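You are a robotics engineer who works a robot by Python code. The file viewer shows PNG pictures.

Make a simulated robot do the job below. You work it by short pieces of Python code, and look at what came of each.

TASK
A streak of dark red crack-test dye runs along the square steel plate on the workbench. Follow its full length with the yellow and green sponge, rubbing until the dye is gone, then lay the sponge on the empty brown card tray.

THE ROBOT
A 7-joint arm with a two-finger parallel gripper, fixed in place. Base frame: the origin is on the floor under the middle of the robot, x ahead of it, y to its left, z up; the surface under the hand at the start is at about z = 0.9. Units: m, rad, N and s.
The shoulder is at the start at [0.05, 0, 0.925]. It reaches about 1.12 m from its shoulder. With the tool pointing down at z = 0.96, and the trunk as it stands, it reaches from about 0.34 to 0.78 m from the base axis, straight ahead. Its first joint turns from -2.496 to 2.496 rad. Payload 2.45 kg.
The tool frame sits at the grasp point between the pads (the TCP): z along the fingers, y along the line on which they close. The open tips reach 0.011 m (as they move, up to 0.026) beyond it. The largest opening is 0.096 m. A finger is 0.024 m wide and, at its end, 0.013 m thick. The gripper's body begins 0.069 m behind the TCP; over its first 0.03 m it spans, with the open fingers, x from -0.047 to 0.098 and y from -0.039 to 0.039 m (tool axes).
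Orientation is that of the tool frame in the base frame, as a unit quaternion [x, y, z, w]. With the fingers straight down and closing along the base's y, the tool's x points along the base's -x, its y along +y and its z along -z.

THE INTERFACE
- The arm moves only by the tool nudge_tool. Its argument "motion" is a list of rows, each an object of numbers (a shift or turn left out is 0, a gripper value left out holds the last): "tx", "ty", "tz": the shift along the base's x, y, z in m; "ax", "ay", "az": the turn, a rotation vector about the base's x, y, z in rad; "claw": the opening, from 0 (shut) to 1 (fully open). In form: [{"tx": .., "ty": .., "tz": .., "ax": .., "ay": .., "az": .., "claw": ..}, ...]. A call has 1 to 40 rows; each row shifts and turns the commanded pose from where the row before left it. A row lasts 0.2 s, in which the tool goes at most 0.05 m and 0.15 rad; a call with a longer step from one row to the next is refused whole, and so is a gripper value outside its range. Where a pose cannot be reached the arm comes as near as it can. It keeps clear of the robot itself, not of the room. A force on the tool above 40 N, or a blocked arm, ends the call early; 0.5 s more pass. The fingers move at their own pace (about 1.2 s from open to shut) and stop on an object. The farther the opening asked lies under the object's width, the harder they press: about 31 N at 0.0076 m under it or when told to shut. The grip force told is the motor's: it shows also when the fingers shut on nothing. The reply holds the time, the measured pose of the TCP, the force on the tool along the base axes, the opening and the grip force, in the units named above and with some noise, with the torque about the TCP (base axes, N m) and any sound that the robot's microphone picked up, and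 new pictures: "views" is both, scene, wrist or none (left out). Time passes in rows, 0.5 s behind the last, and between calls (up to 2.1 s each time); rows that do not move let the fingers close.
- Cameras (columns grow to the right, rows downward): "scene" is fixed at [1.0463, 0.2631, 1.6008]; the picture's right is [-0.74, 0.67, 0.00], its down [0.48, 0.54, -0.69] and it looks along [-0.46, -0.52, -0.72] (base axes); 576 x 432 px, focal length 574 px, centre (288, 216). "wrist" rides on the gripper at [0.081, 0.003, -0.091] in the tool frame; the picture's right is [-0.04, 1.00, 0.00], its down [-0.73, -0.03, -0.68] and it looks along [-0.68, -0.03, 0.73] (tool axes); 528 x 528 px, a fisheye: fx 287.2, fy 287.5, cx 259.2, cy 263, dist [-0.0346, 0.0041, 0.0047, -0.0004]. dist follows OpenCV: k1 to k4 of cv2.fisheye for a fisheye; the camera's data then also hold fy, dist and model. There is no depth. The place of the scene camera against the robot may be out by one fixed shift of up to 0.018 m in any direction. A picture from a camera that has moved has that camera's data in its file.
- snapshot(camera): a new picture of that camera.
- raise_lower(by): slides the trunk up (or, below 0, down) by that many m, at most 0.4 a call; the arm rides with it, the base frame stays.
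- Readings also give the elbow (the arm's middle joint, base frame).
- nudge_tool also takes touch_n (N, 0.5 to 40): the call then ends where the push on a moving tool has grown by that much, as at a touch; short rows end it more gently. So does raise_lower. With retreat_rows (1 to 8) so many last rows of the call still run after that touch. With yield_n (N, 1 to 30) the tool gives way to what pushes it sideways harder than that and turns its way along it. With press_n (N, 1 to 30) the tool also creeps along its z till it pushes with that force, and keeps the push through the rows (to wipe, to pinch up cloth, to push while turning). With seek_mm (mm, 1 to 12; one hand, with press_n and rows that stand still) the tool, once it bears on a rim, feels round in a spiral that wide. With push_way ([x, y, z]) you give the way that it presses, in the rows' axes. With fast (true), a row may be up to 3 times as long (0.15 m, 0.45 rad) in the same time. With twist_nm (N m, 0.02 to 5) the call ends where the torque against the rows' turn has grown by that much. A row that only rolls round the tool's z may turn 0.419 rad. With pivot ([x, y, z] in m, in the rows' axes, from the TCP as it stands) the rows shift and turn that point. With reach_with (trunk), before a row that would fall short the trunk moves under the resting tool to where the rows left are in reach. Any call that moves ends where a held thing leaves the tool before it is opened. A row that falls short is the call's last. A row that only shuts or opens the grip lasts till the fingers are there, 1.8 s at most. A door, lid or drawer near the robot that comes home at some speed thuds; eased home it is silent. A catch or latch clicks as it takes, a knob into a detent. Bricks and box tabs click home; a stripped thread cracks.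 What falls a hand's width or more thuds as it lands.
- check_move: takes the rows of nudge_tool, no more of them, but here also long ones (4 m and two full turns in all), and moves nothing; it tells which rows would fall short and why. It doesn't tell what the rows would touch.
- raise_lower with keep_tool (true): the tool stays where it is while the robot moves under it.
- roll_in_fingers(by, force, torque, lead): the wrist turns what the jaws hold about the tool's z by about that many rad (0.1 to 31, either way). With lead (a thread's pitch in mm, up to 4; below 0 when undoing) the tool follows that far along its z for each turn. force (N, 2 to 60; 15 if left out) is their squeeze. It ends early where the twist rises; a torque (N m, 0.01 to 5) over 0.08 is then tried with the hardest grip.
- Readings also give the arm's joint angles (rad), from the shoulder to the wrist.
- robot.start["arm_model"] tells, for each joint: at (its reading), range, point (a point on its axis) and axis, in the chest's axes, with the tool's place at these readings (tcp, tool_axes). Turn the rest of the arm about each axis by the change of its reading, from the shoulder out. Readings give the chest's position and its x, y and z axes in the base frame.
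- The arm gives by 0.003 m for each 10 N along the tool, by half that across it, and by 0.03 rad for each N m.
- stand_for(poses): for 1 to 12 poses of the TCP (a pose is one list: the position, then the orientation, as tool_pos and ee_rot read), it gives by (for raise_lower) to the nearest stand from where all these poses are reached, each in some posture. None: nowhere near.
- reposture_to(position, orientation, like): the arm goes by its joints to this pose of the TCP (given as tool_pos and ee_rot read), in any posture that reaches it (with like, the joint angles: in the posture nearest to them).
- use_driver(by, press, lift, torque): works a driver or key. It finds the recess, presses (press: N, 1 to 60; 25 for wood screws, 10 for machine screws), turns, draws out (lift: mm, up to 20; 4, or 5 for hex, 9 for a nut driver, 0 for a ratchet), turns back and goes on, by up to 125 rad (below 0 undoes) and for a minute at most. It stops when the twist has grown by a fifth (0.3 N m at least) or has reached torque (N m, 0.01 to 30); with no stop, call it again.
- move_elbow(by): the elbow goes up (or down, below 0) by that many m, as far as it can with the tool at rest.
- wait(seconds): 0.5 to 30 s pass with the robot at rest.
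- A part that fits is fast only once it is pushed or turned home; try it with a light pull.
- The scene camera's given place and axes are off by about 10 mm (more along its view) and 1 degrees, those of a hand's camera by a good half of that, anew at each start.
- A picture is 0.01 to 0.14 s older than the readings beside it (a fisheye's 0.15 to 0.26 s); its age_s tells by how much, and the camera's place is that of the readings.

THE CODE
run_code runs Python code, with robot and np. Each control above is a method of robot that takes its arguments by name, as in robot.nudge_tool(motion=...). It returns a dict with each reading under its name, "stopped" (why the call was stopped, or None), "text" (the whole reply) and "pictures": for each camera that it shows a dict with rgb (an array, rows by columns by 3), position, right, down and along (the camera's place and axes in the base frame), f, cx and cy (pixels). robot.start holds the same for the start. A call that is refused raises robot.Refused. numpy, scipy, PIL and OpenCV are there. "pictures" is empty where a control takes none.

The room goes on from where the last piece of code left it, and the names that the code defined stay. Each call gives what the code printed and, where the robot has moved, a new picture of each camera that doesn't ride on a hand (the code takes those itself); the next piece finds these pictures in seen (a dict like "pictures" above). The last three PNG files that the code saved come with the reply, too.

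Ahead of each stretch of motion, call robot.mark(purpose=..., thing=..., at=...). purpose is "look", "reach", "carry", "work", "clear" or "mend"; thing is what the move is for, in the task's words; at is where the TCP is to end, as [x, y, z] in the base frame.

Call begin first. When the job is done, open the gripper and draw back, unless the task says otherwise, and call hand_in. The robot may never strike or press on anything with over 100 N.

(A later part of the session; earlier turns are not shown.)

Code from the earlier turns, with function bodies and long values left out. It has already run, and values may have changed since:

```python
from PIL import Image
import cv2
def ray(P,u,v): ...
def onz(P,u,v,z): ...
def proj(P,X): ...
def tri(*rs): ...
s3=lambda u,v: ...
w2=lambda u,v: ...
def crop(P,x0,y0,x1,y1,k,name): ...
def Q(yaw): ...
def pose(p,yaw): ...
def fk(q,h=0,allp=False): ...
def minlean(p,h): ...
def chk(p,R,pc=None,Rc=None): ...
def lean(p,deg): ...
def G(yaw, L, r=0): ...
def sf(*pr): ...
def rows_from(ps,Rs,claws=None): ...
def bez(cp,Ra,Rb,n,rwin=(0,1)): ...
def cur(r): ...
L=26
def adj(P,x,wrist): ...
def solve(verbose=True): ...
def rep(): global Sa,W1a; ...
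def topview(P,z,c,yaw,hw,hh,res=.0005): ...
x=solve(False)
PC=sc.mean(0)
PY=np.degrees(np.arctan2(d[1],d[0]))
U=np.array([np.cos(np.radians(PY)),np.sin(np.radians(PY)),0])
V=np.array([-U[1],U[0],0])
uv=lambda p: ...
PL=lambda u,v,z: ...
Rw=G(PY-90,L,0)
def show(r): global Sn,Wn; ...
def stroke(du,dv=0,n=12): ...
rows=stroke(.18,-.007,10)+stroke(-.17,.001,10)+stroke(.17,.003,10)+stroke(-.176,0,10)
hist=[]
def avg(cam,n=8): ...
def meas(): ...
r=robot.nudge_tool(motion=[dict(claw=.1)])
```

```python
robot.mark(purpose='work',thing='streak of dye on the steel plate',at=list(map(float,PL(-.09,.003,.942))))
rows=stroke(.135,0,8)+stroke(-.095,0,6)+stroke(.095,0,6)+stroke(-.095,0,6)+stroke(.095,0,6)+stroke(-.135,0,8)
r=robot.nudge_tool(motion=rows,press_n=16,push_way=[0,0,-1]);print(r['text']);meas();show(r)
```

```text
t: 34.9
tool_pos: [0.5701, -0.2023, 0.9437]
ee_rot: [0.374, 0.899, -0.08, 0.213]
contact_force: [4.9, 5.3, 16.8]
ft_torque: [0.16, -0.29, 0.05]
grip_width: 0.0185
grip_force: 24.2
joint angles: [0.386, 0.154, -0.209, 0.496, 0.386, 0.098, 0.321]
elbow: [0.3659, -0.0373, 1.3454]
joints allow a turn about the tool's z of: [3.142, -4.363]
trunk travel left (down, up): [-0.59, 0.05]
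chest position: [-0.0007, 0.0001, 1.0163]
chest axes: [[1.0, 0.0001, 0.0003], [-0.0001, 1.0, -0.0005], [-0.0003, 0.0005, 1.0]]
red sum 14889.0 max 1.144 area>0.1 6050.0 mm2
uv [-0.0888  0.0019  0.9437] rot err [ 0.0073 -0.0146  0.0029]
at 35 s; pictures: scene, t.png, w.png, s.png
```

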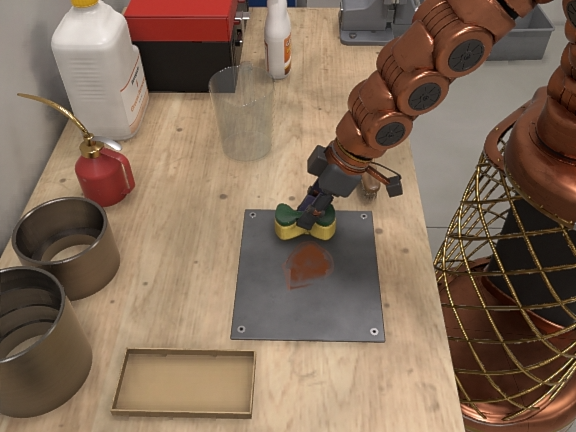

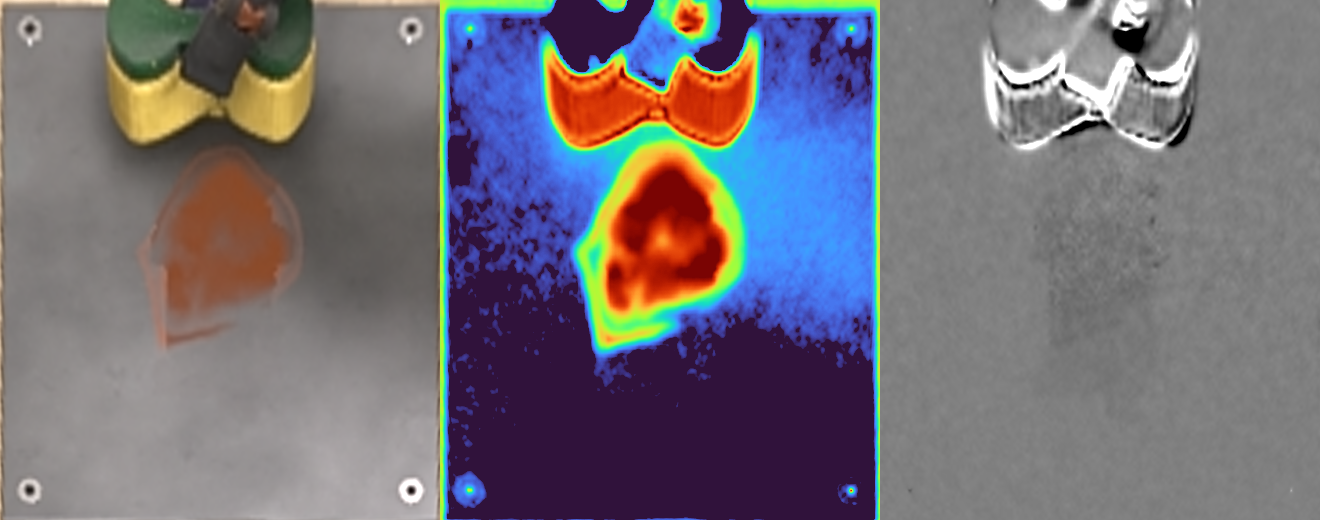

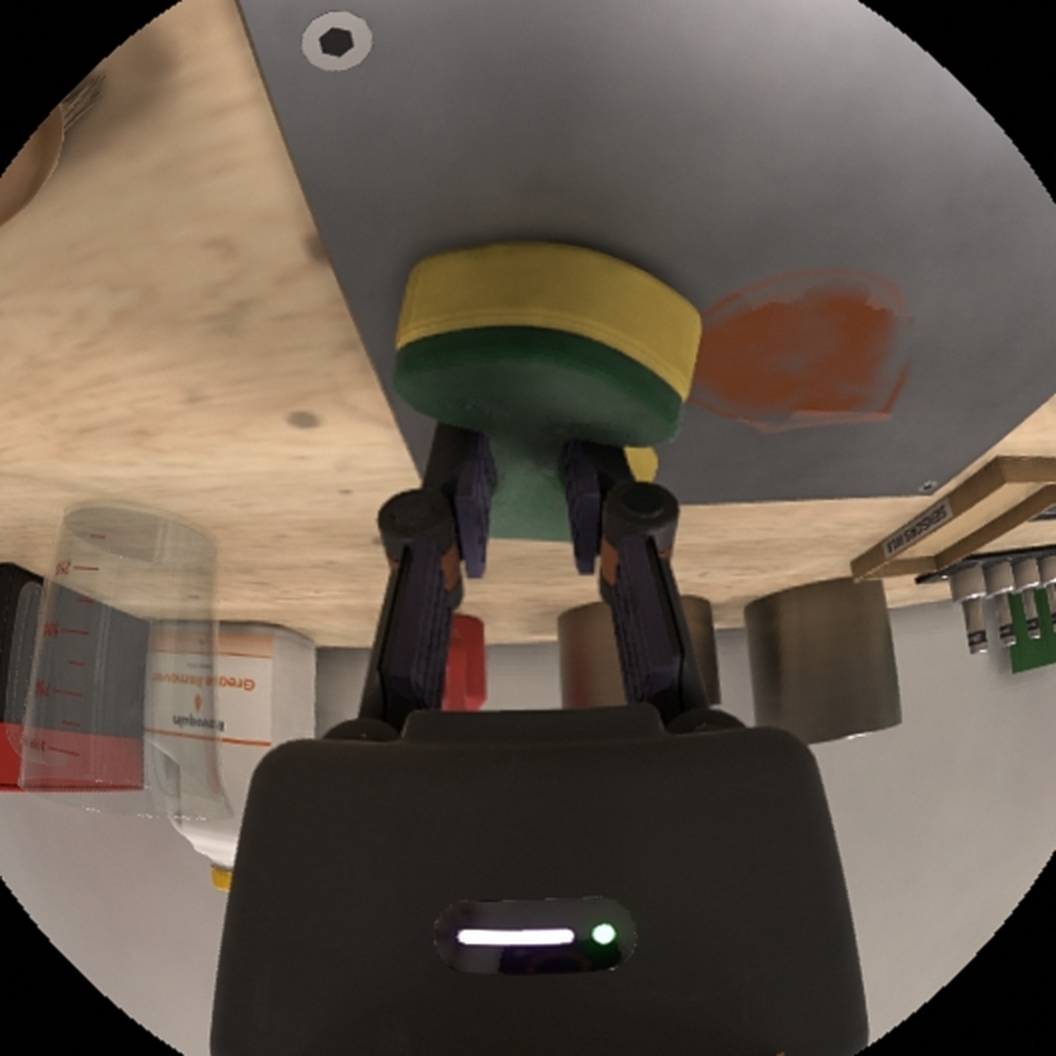

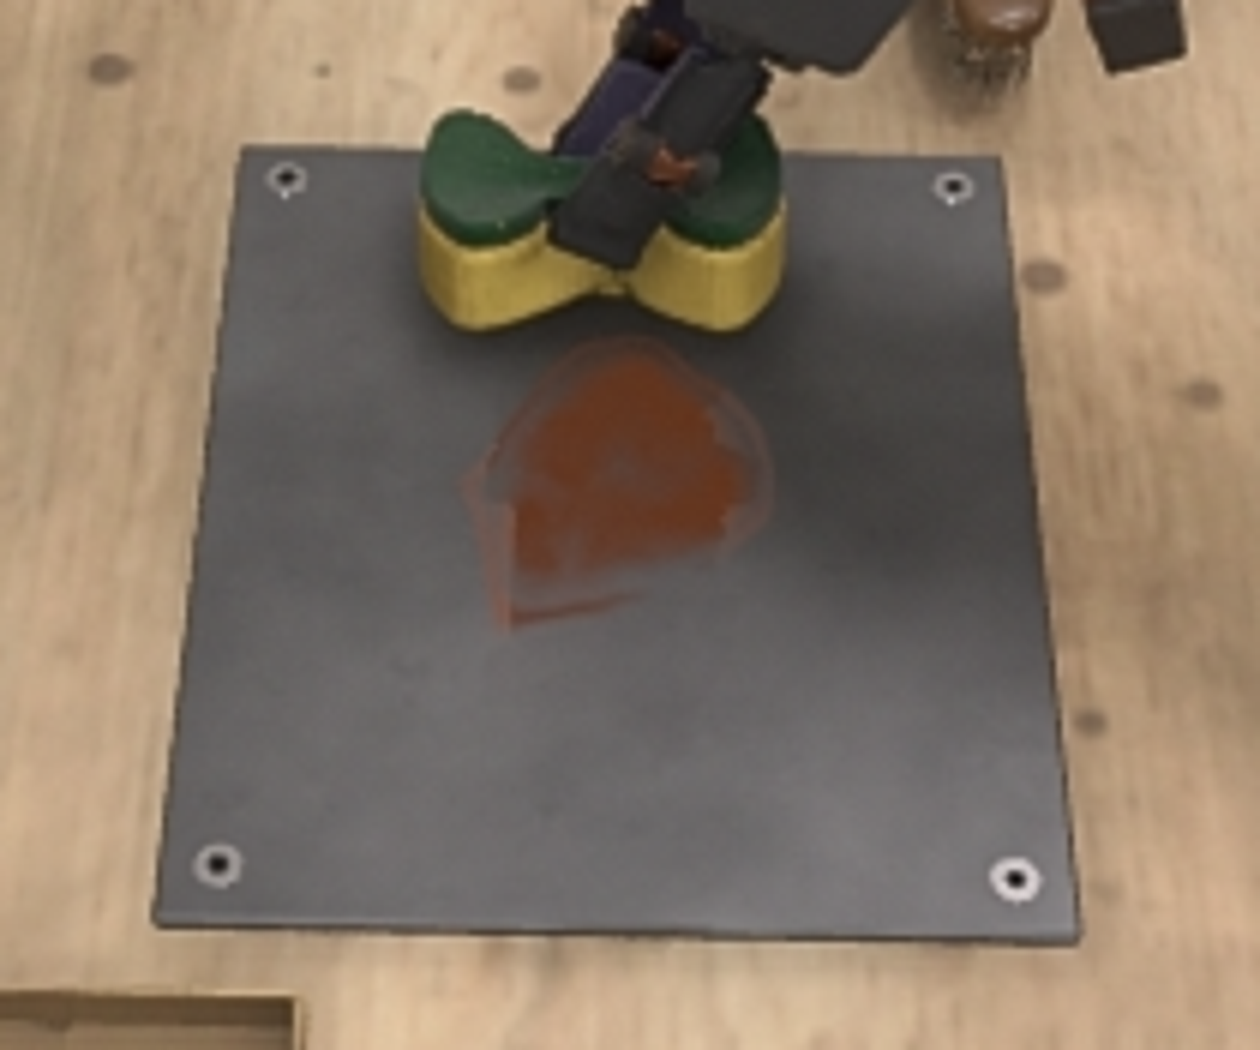

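```python
(Ta,ra),(Tb,rb)=hist[-2],hist[-1]
D=cv2.GaussianBlur(Tb-Ta,(0,0),2)
im=np.hstack([np.clip(Tb*1.5,0,255),np.clip(128+D*15,0,255)])[120:440].astype(np.uint8)
Image.fromarray(im).resize((1760,640),Image.BICUBIC).save('t.png')
for n,(y0,y1,x0,x1) in dict(left=(275,310,152,162),right=(225,260,293,300),core=(180,205,215,245),hole=(235,250,215,230),film=(350,385,180,260),bg=(350,400,60,120),bg2=(220,260,330,380)).items():
    print(n,Ta[y0:y1,x0:x1].mean((0,1)),Tb[y0:y1,x0:x1].mean((0,1)))
Wv=avg('wrist',12);Wv['rgb']=np.clip(Wv['rgb']*1.5,0,255).astype(np.uint8);crop(Wv,320,110,490,240,8,'w.png')
```

```text
left [110.1418  87.826   81.1426] [110.2426  87.9448  81.2675]
right [79.6594 65.922  60.7229] [80.5141 66.309  61.1415]
core [97.3819 53.0277 30.6817] [97.5272 53.3186 30.8375]
hole [92.2382 61.1331 48.9383] [93.201  62.516  50.4531]
film [98.875  94.5211 94.5688] [101.6746  98.4117  98.4591]
bg [106.0201 103.0886 102.9282] [106.0368 103.168  102.853 ]
bg2 [65.9951 63.4858 61.5042] [66.1267 63.6346 61.6141]
at 35 s; pictures: t.png, w.png
```

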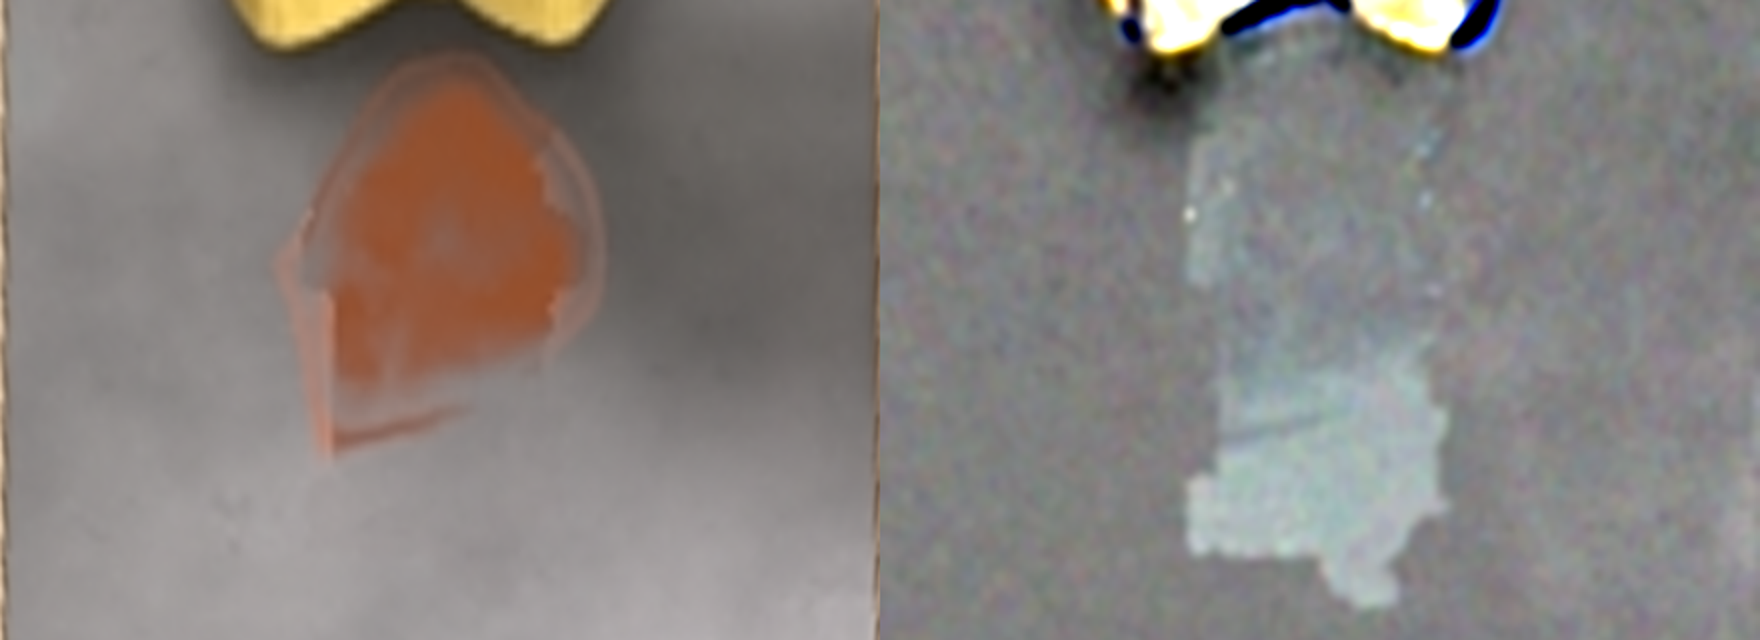

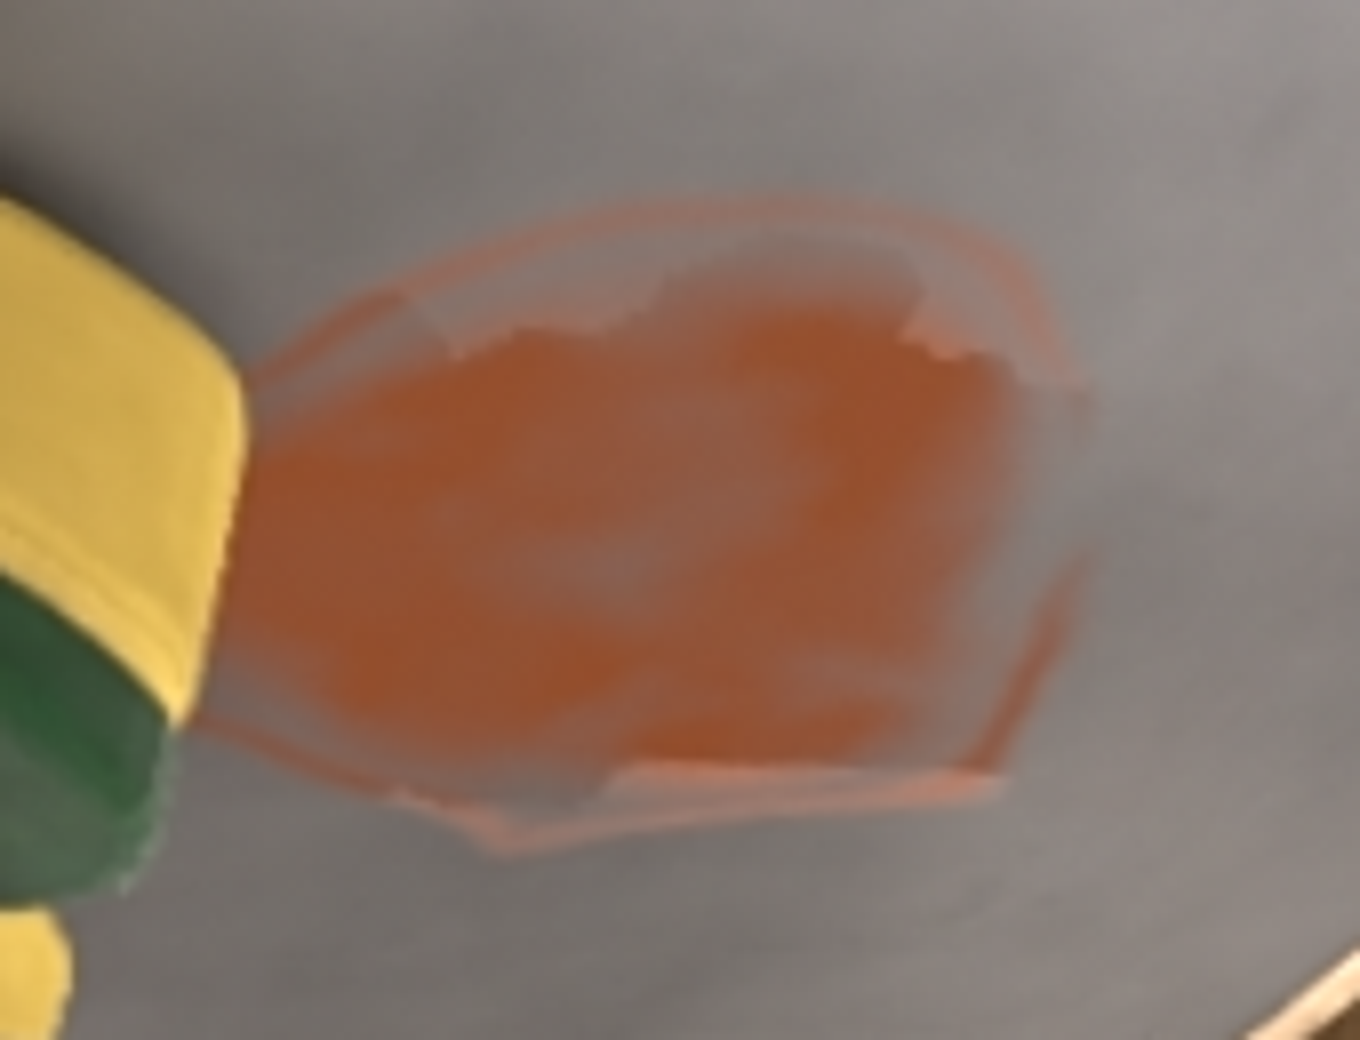

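```python
robot.mark(purpose='work',thing='streak of dye on the steel plate',at=list(map(float,PL(-.09,.003,.941))))
rows=stroke(.135,0,8)+stroke(-.095,0,6)+stroke(.095,0,6)+stroke(-.135,0,8)
rows[0]['claw']=0.
r=robot.nudge_tool(motion=rows,press_n=26,push_way=[0,0,-1]);print(r['text']);meas()
def diff():
    (Ta,ra),(Tb,rb)=hist[-2],hist[-1]
    D=cv2.GaussianBlur(Tb-Ta,(0,0),2)
    im=np.hstack([np.clip(Tb*1.5,0,255),np.clip(128+D*15,0,255)])[60:460].astype(np.uint8)
    Image.fromarray(im).resize((1760,800),Image.BICUBIC).save('t.png')
    for n,(y0,y1,x0,x1) in dict(left=(275,310,152,162),right=(225,260,293,300),core=(180,205,215,245),hole=(235,250,215,230),film=(350,385,180,260),bg=(350,400,60,120),bg2=(220,260,330,380)).items():
        print(n,Ta[y0:y1,x0:x1].mean((0,1)).round(1),Tb[y0:y1,x0:x1].mean((0,1)).round(1))
diff();show(r)
```

```text
t: 41.2
tool_pos: [0.5718, -0.2014, 0.942]
ee_rot: [0.373, 0.898, -0.076, 0.219]
contact_force: [8.3, 7.1, 26.6]
ft_torque: [0.28, -0.49, 0.08]
grip_width: 0.0188
grip_force: 25.9
joint angles: [0.379, 0.155, -0.202, 0.499, 0.377, 0.087, 0.326]
elbow: [0.3701, -0.0375, 1.3469]
joints allow a turn about the tool's z of: [3.142, -4.538]
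trunk travel left (down, up): [-0.59, 0.05]
chest position: [-0.0005, -0.0, 1.0145]
chest axes: [[1.0, 0.0001, 0.0005], [-0.0001, 1.0, -0.0008], [-0.0005, 0.0008, 1.0]]
red sum 14857.0 max 1.144 area>0.1 6127.75 mm2
left [110.2  87.9  81.3] [110.5  88.1  81.4]
right [80.5 66.3 61.1] [80.3 66.5 61.2]
core [97.5 53.3 30.8] [97.4 53.3 30.9]
hole [93.2 62.5 50.5] [93.4 63.3 51.4]
film [101.7  98.4  98.5] [103.1 100.2 100.4]
bg [106.  103.2 102.9] [106.1 103.2 102.8]
bg2 [66.1 63.6 61.6] [66.1 63.5 61.6]
uv [-0.087   0.0013  0.942 ] rot err [ 0.0095 -0.0286  0.0066]
at 41 s; pictures: scene, t.png, w.png, s.png
```

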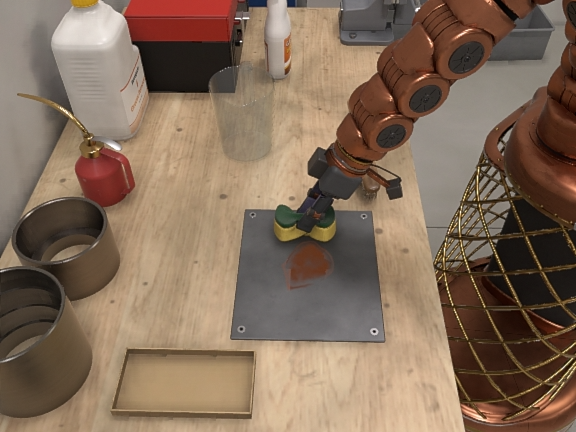

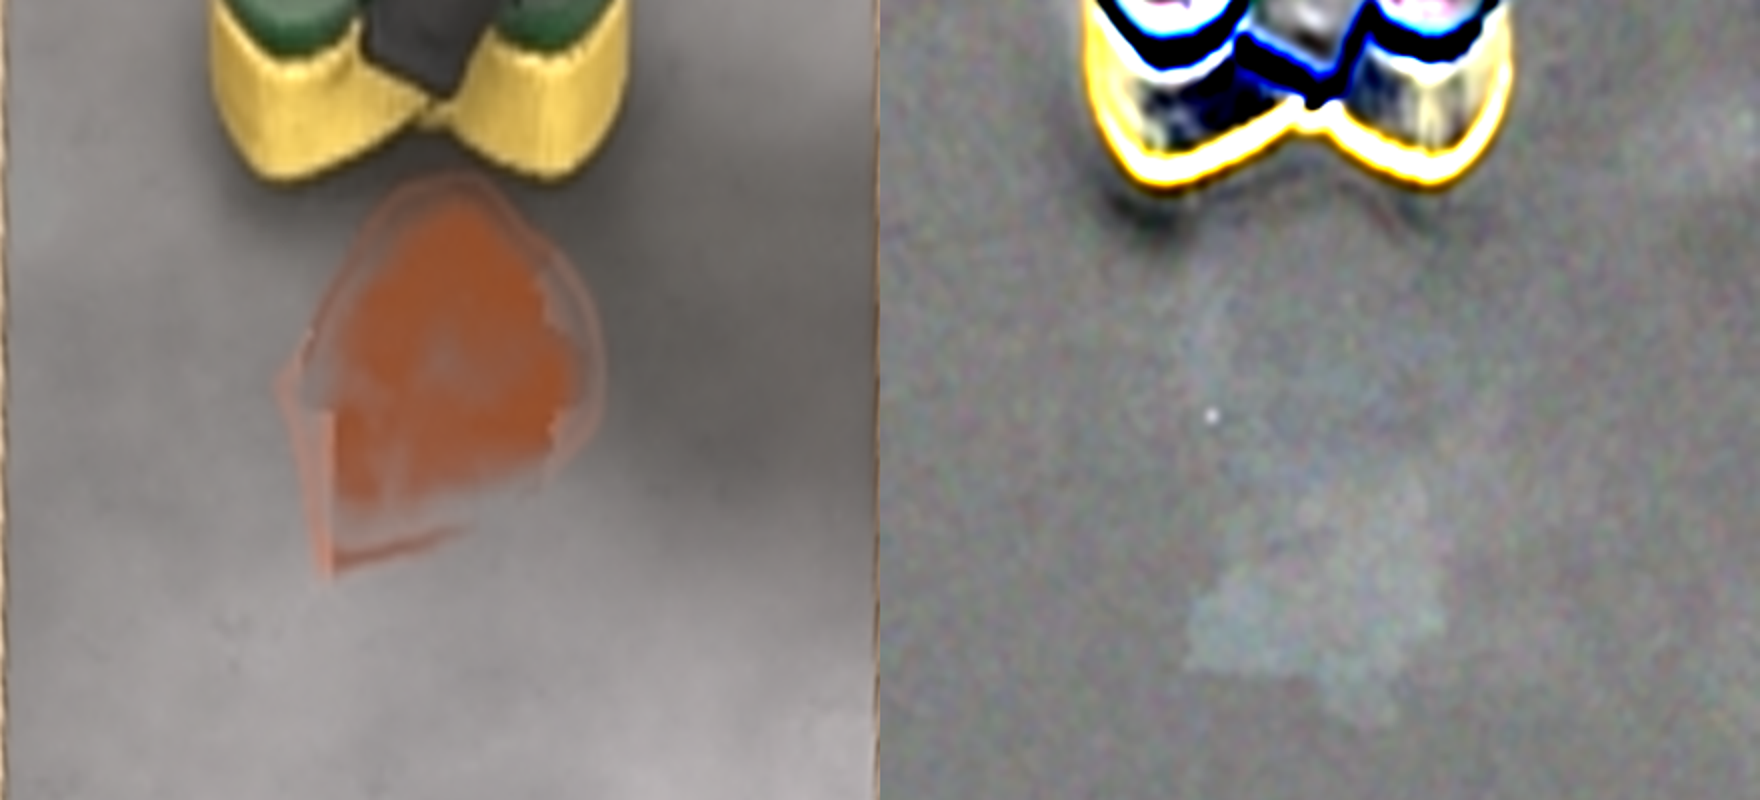

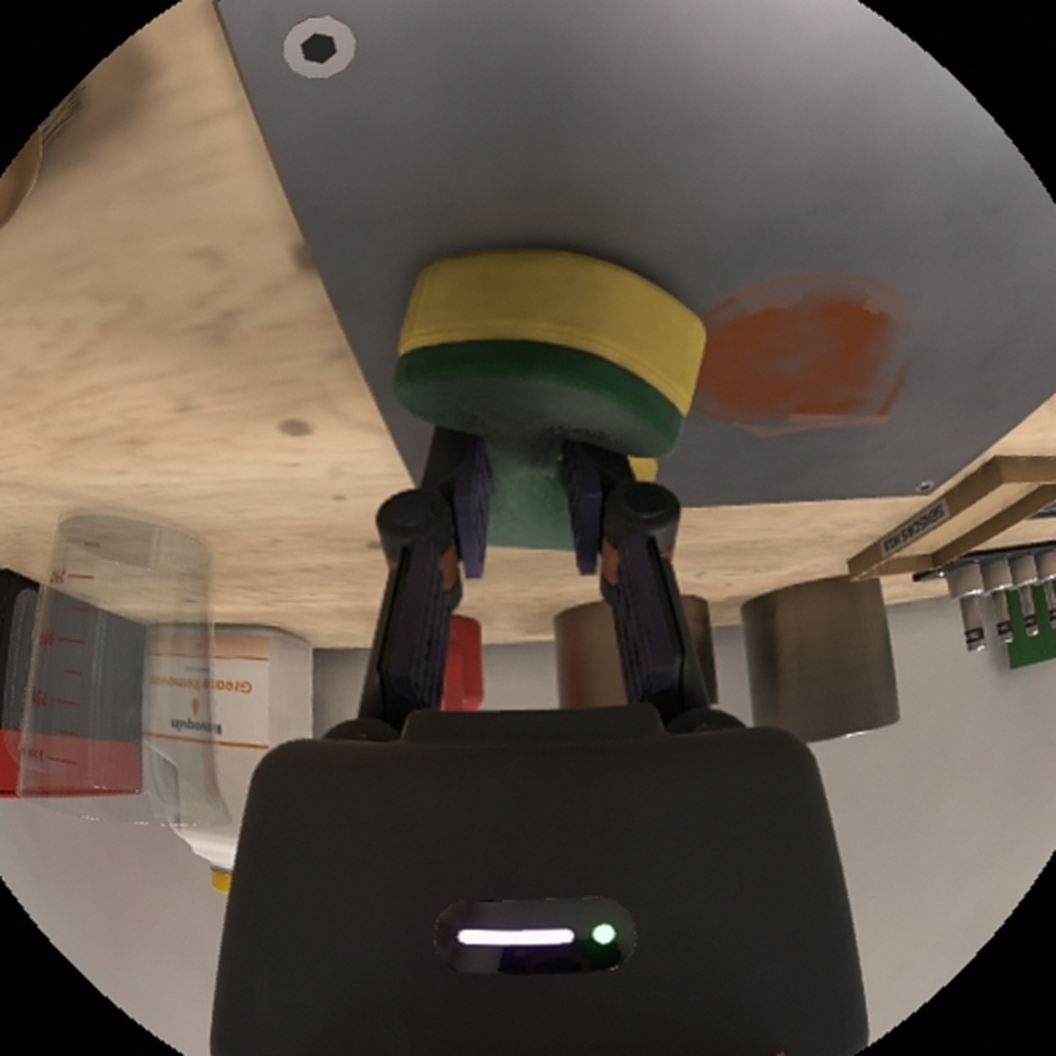

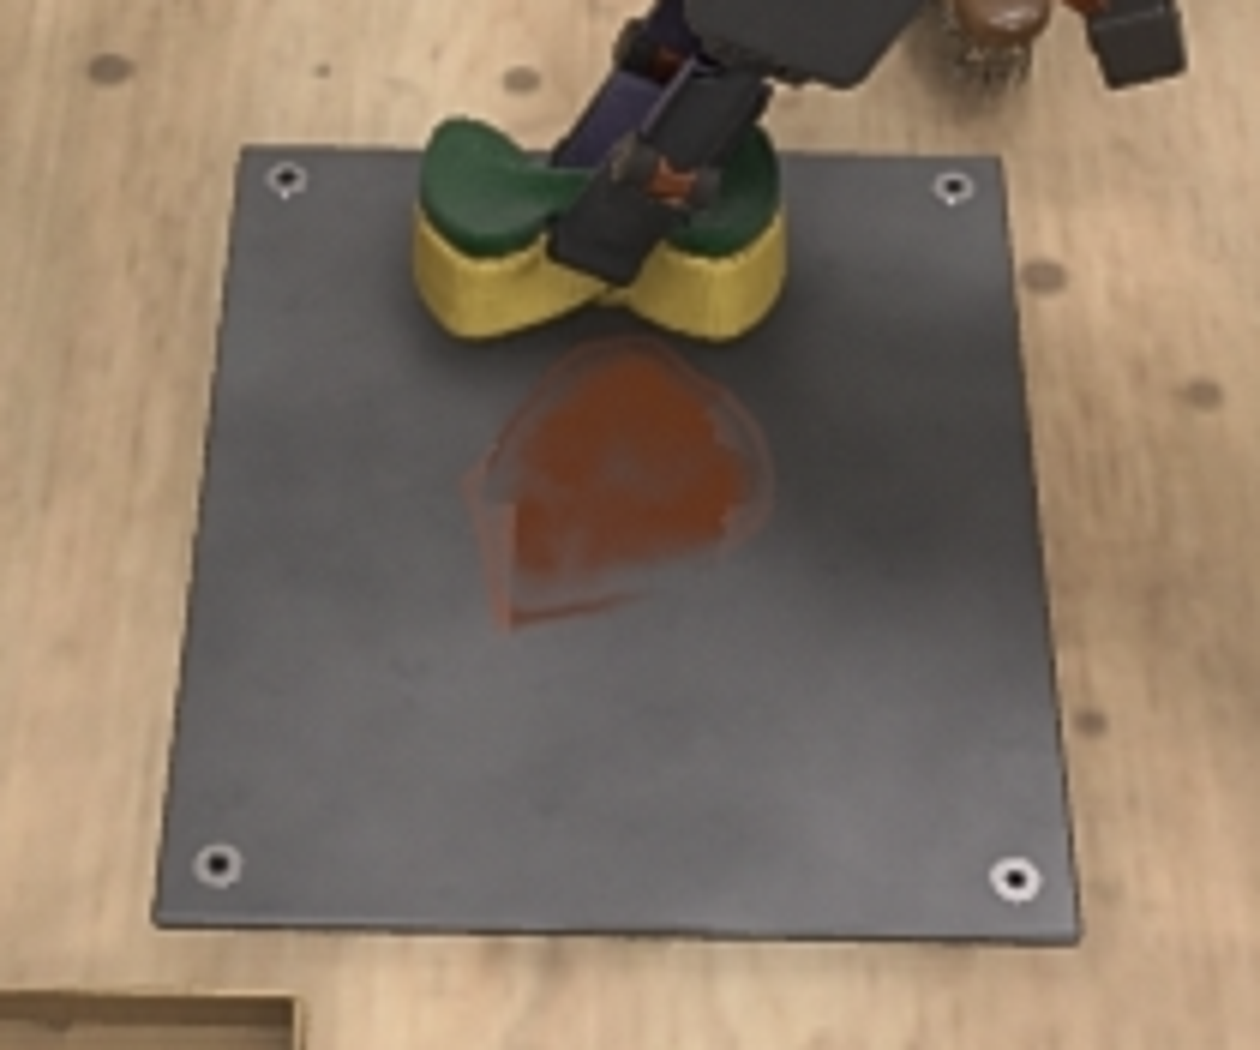

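```python
robot.mark(purpose='work',thing='streak of dye on the steel plate',at=list(map(float,PL(.095,.003,.944))))
rows=stroke(.186,0,14)
for q in rows[:3]: q['tz']=.0013
r=robot.nudge_tool(motion=rows,press_n=9,push_way=[0,0,-1]);print(r['text']);show(r)
Wv=adj(avg('wrist'),x[6:12],1);Sv=adj(avg('scene'),x[:6],0)
ims=[]
for P in (Sv,Wv):
    T=topview(P,x[13],PC,PY,.11,.14,.0005);red=(T[...,0]-T[...,1])/(T.sum(2)+1)*3
    ims+=[np.clip(T*1.5,0,255).astype(np.uint8),cv2.applyColorMap(np.clip(cv2.GaussianBlur(red,(0,0),2)*1800,0,255).astype(np.uint8),cv2.COLORMAP_TURBO)[...,::-1]]
Image.fromarray(np.hstack(ims)).save('t.png')
```

```text
t: 44.3
tool_pos: [0.6999, -0.0742, 0.9482]
ee_rot: [0.375, 0.899, -0.088, 0.209]
contact_force: [-3.1, -2.6, 8.8]
ft_torque: [-0.2, 0.07, -0.05]
grip_width: 0.0176
grip_force: 22.2
joint angles: [0.515, 0.223, -0.475, 0.295, 0.405, 0.272, 0.826]
elbow: [0.425, 0.0462, 1.2857]
joints allow a turn about the tool's z of: [2.094, -4.189]
trunk travel left (down, up): [-0.59, 0.05]
chest position: [0.0003, -0.0002, 1.0154]
chest axes: [[1.0, 0.0, 0.0005], [0.0, 1.0, 0.0], [-0.0005, 0.0, 1.0]]
uv [0.0935 0.0011 0.9482] rot err [-0.0036 -0.0015 -0.0029]
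at 44 s; pictures: scene, w.png, s.png, t.png
```

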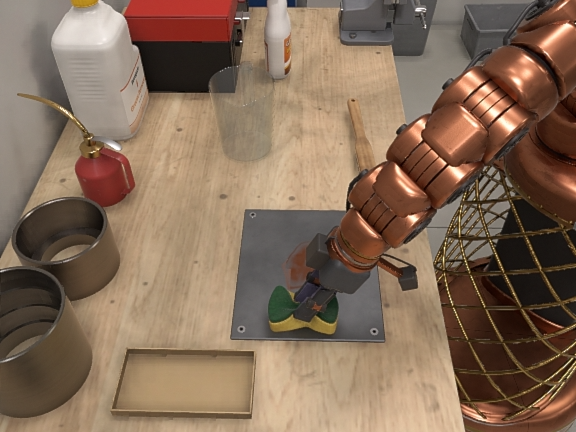

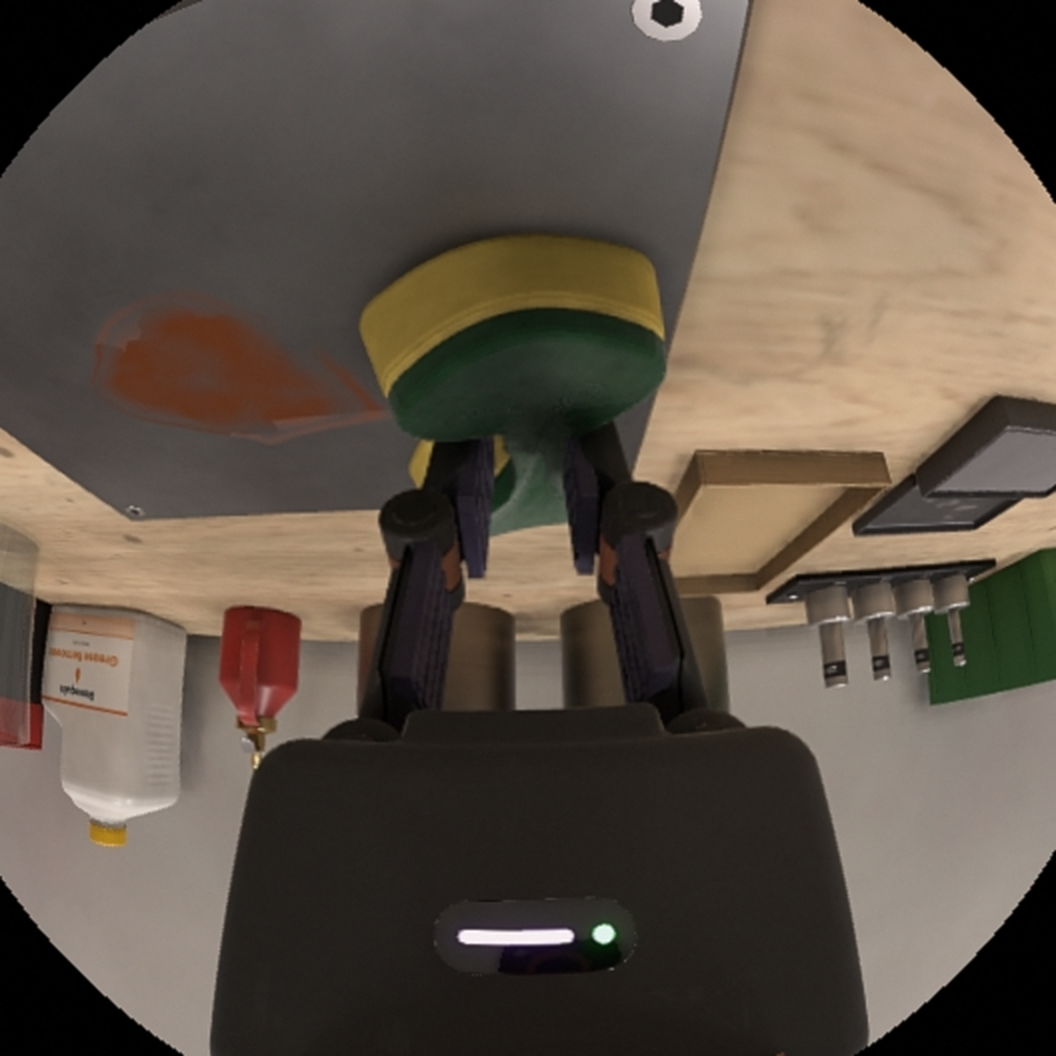

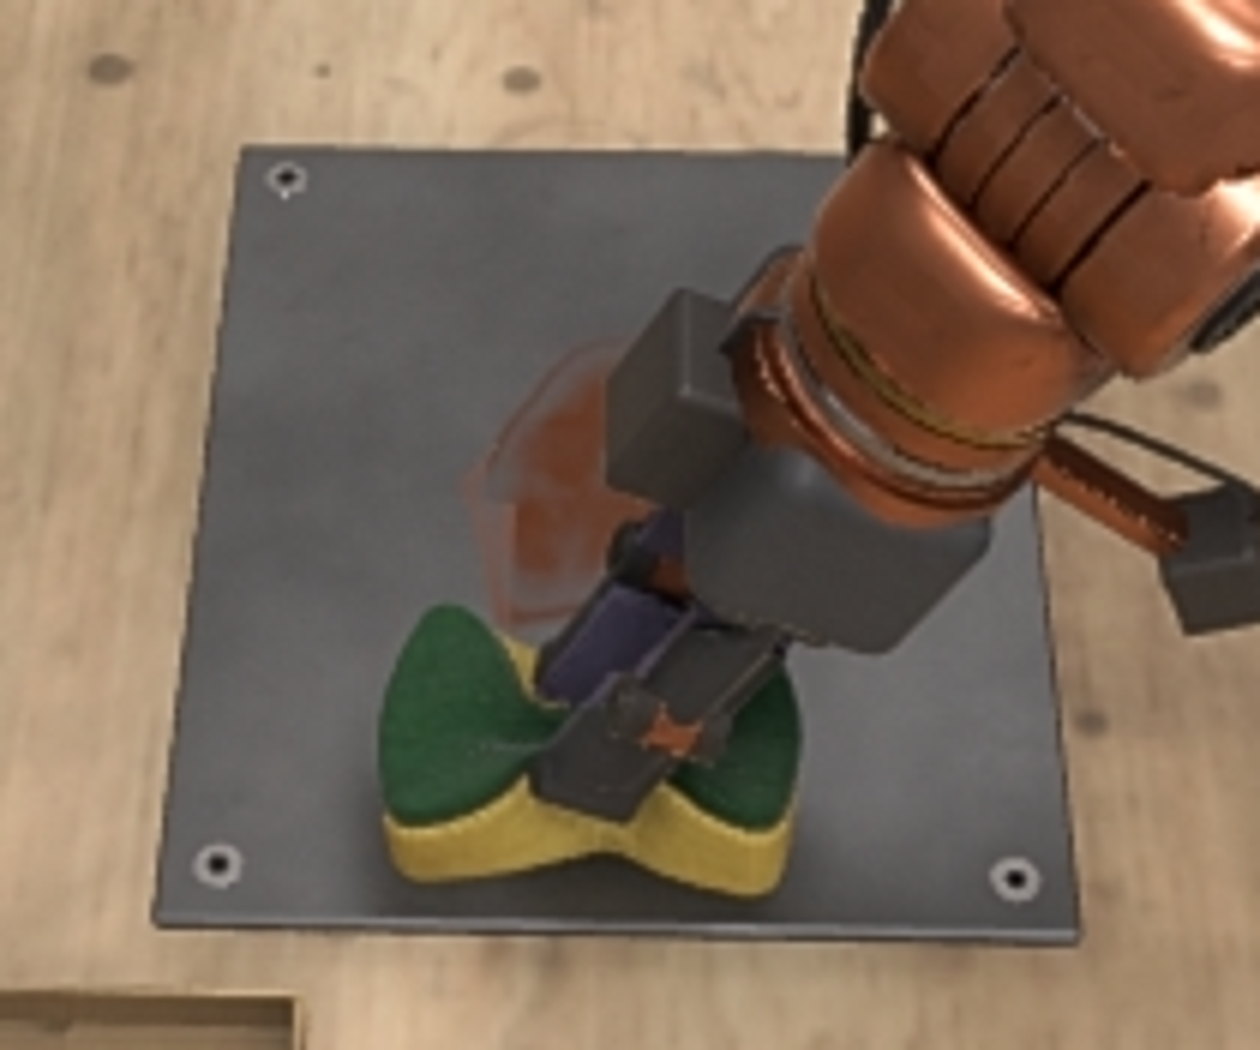

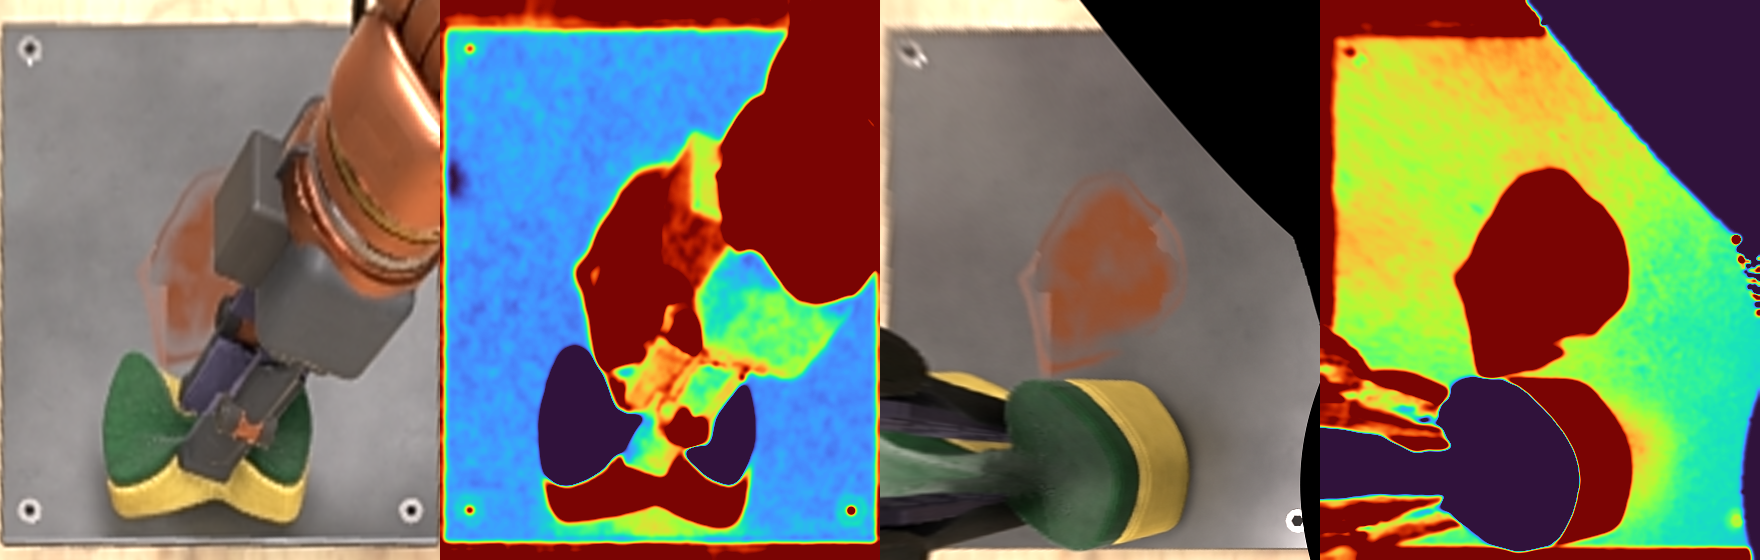

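```python
pc,Rc=cur(r)
for vv in (-.15,-.145,-.14,-.135,-.13,-.125):
    Rt=G(PY-90,L+1.5,0)
    tp=PL(.201,vv,.968)
    ps,Rs=bez([pc,pc+[0.005,0,.06],tp+[-.03,.005,.035],tp],Rw,Rt,13)
    rows=rows_from(ps,Rs)
    c=robot.check_move(motion=rows+[dict(tx=.004),dict(tz=-.022)]);print(vv,c['text'][:150])
    if 'every row' in c['text']: break
if 'every row' in c['text']:
    rows[1]['claw']=.25
    robot.mark(purpose='carry',thing='yellow and green sponge to the brown card tray',at=list(map(float,PL(.201,vv,.948))))
    r=robot.nudge_tool(motion=rows);print(r['text']);show(r);crop(Sn,90,260,330,432,6,'s.png')
    Sv=adj(avg('scene'),x[:6],0);T=topview(Sv,x[13],PC,PY,.11,.14,.0004);red=(T[...,0]-T[...,1])/(T.sum(2)+1)*3
    Image.fromarray(np.hstack([np.clip(T*1.5,0,255).astype(np.uint8),cv2.applyColorMap(np.clip(cv2.GaussianBlur(red,(0,0),2)*1800,0,255).astype(np.uint8),cv2.COLORMAP_TURBO)[...,::-1]])).save('t.png')
```

```text
-0.15 would fall short: row 11, 12, 14 (row 11: the arm can't take that pose from this posture; short by 0.008 m and 0.0 rad; no clear posture reaches the l
-0.145 would fall short: row 11, 12, 14 (row 11: the arm can't take that pose from this posture; short by 0.003 m and 0.0 rad; no clear posture reaches the l
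-0.14 would fall short: row 12, 14 (row 12: the arm can't take that pose from this posture; short by 0.005 m and 0.0 rad; no clear posture reaches the last 
-0.135 would fall short: row 14 (row 14: the arm can't take that pose from this posture; short by 0.007 m and 0.0 rad; no clear posture reaches the last pose
-0.13 every row is in reach
t: 47.4
tool_pos: [0.8691, -0.0897, 0.9651]
ee_rot: [0.371, 0.898, -0.089, 0.219]
contact_force: [-0.2, 0.8, -0.2]
ft_torque: [-0.01, 0.0, 0.04]
grip_width: 0.0264
grip_force: 9.5
joint angles: [0.134, 0.515, -0.101, -0.086, -0.347, 0.536, 0.78]
elbow: [0.5571, -0.0083, 1.1569]
joints allow a turn about the tool's z of: [2.269, -3.665]
trunk travel left (down, up): [-0.59, 0.05]
chest position: [0.0008, -0.0001, 1.0154]
chest axes: [[1.0, 0.0, -0.0001], [0.0, 1.0, -0.0001], [0.0001, 0.0001, 1.0]]
uv [ 0.2025 -0.1292  0.9651] rot err [-0.0148 -0.0185  0.0048]
at 47 s; pictures: scene, w.png, s.png, t.png
```

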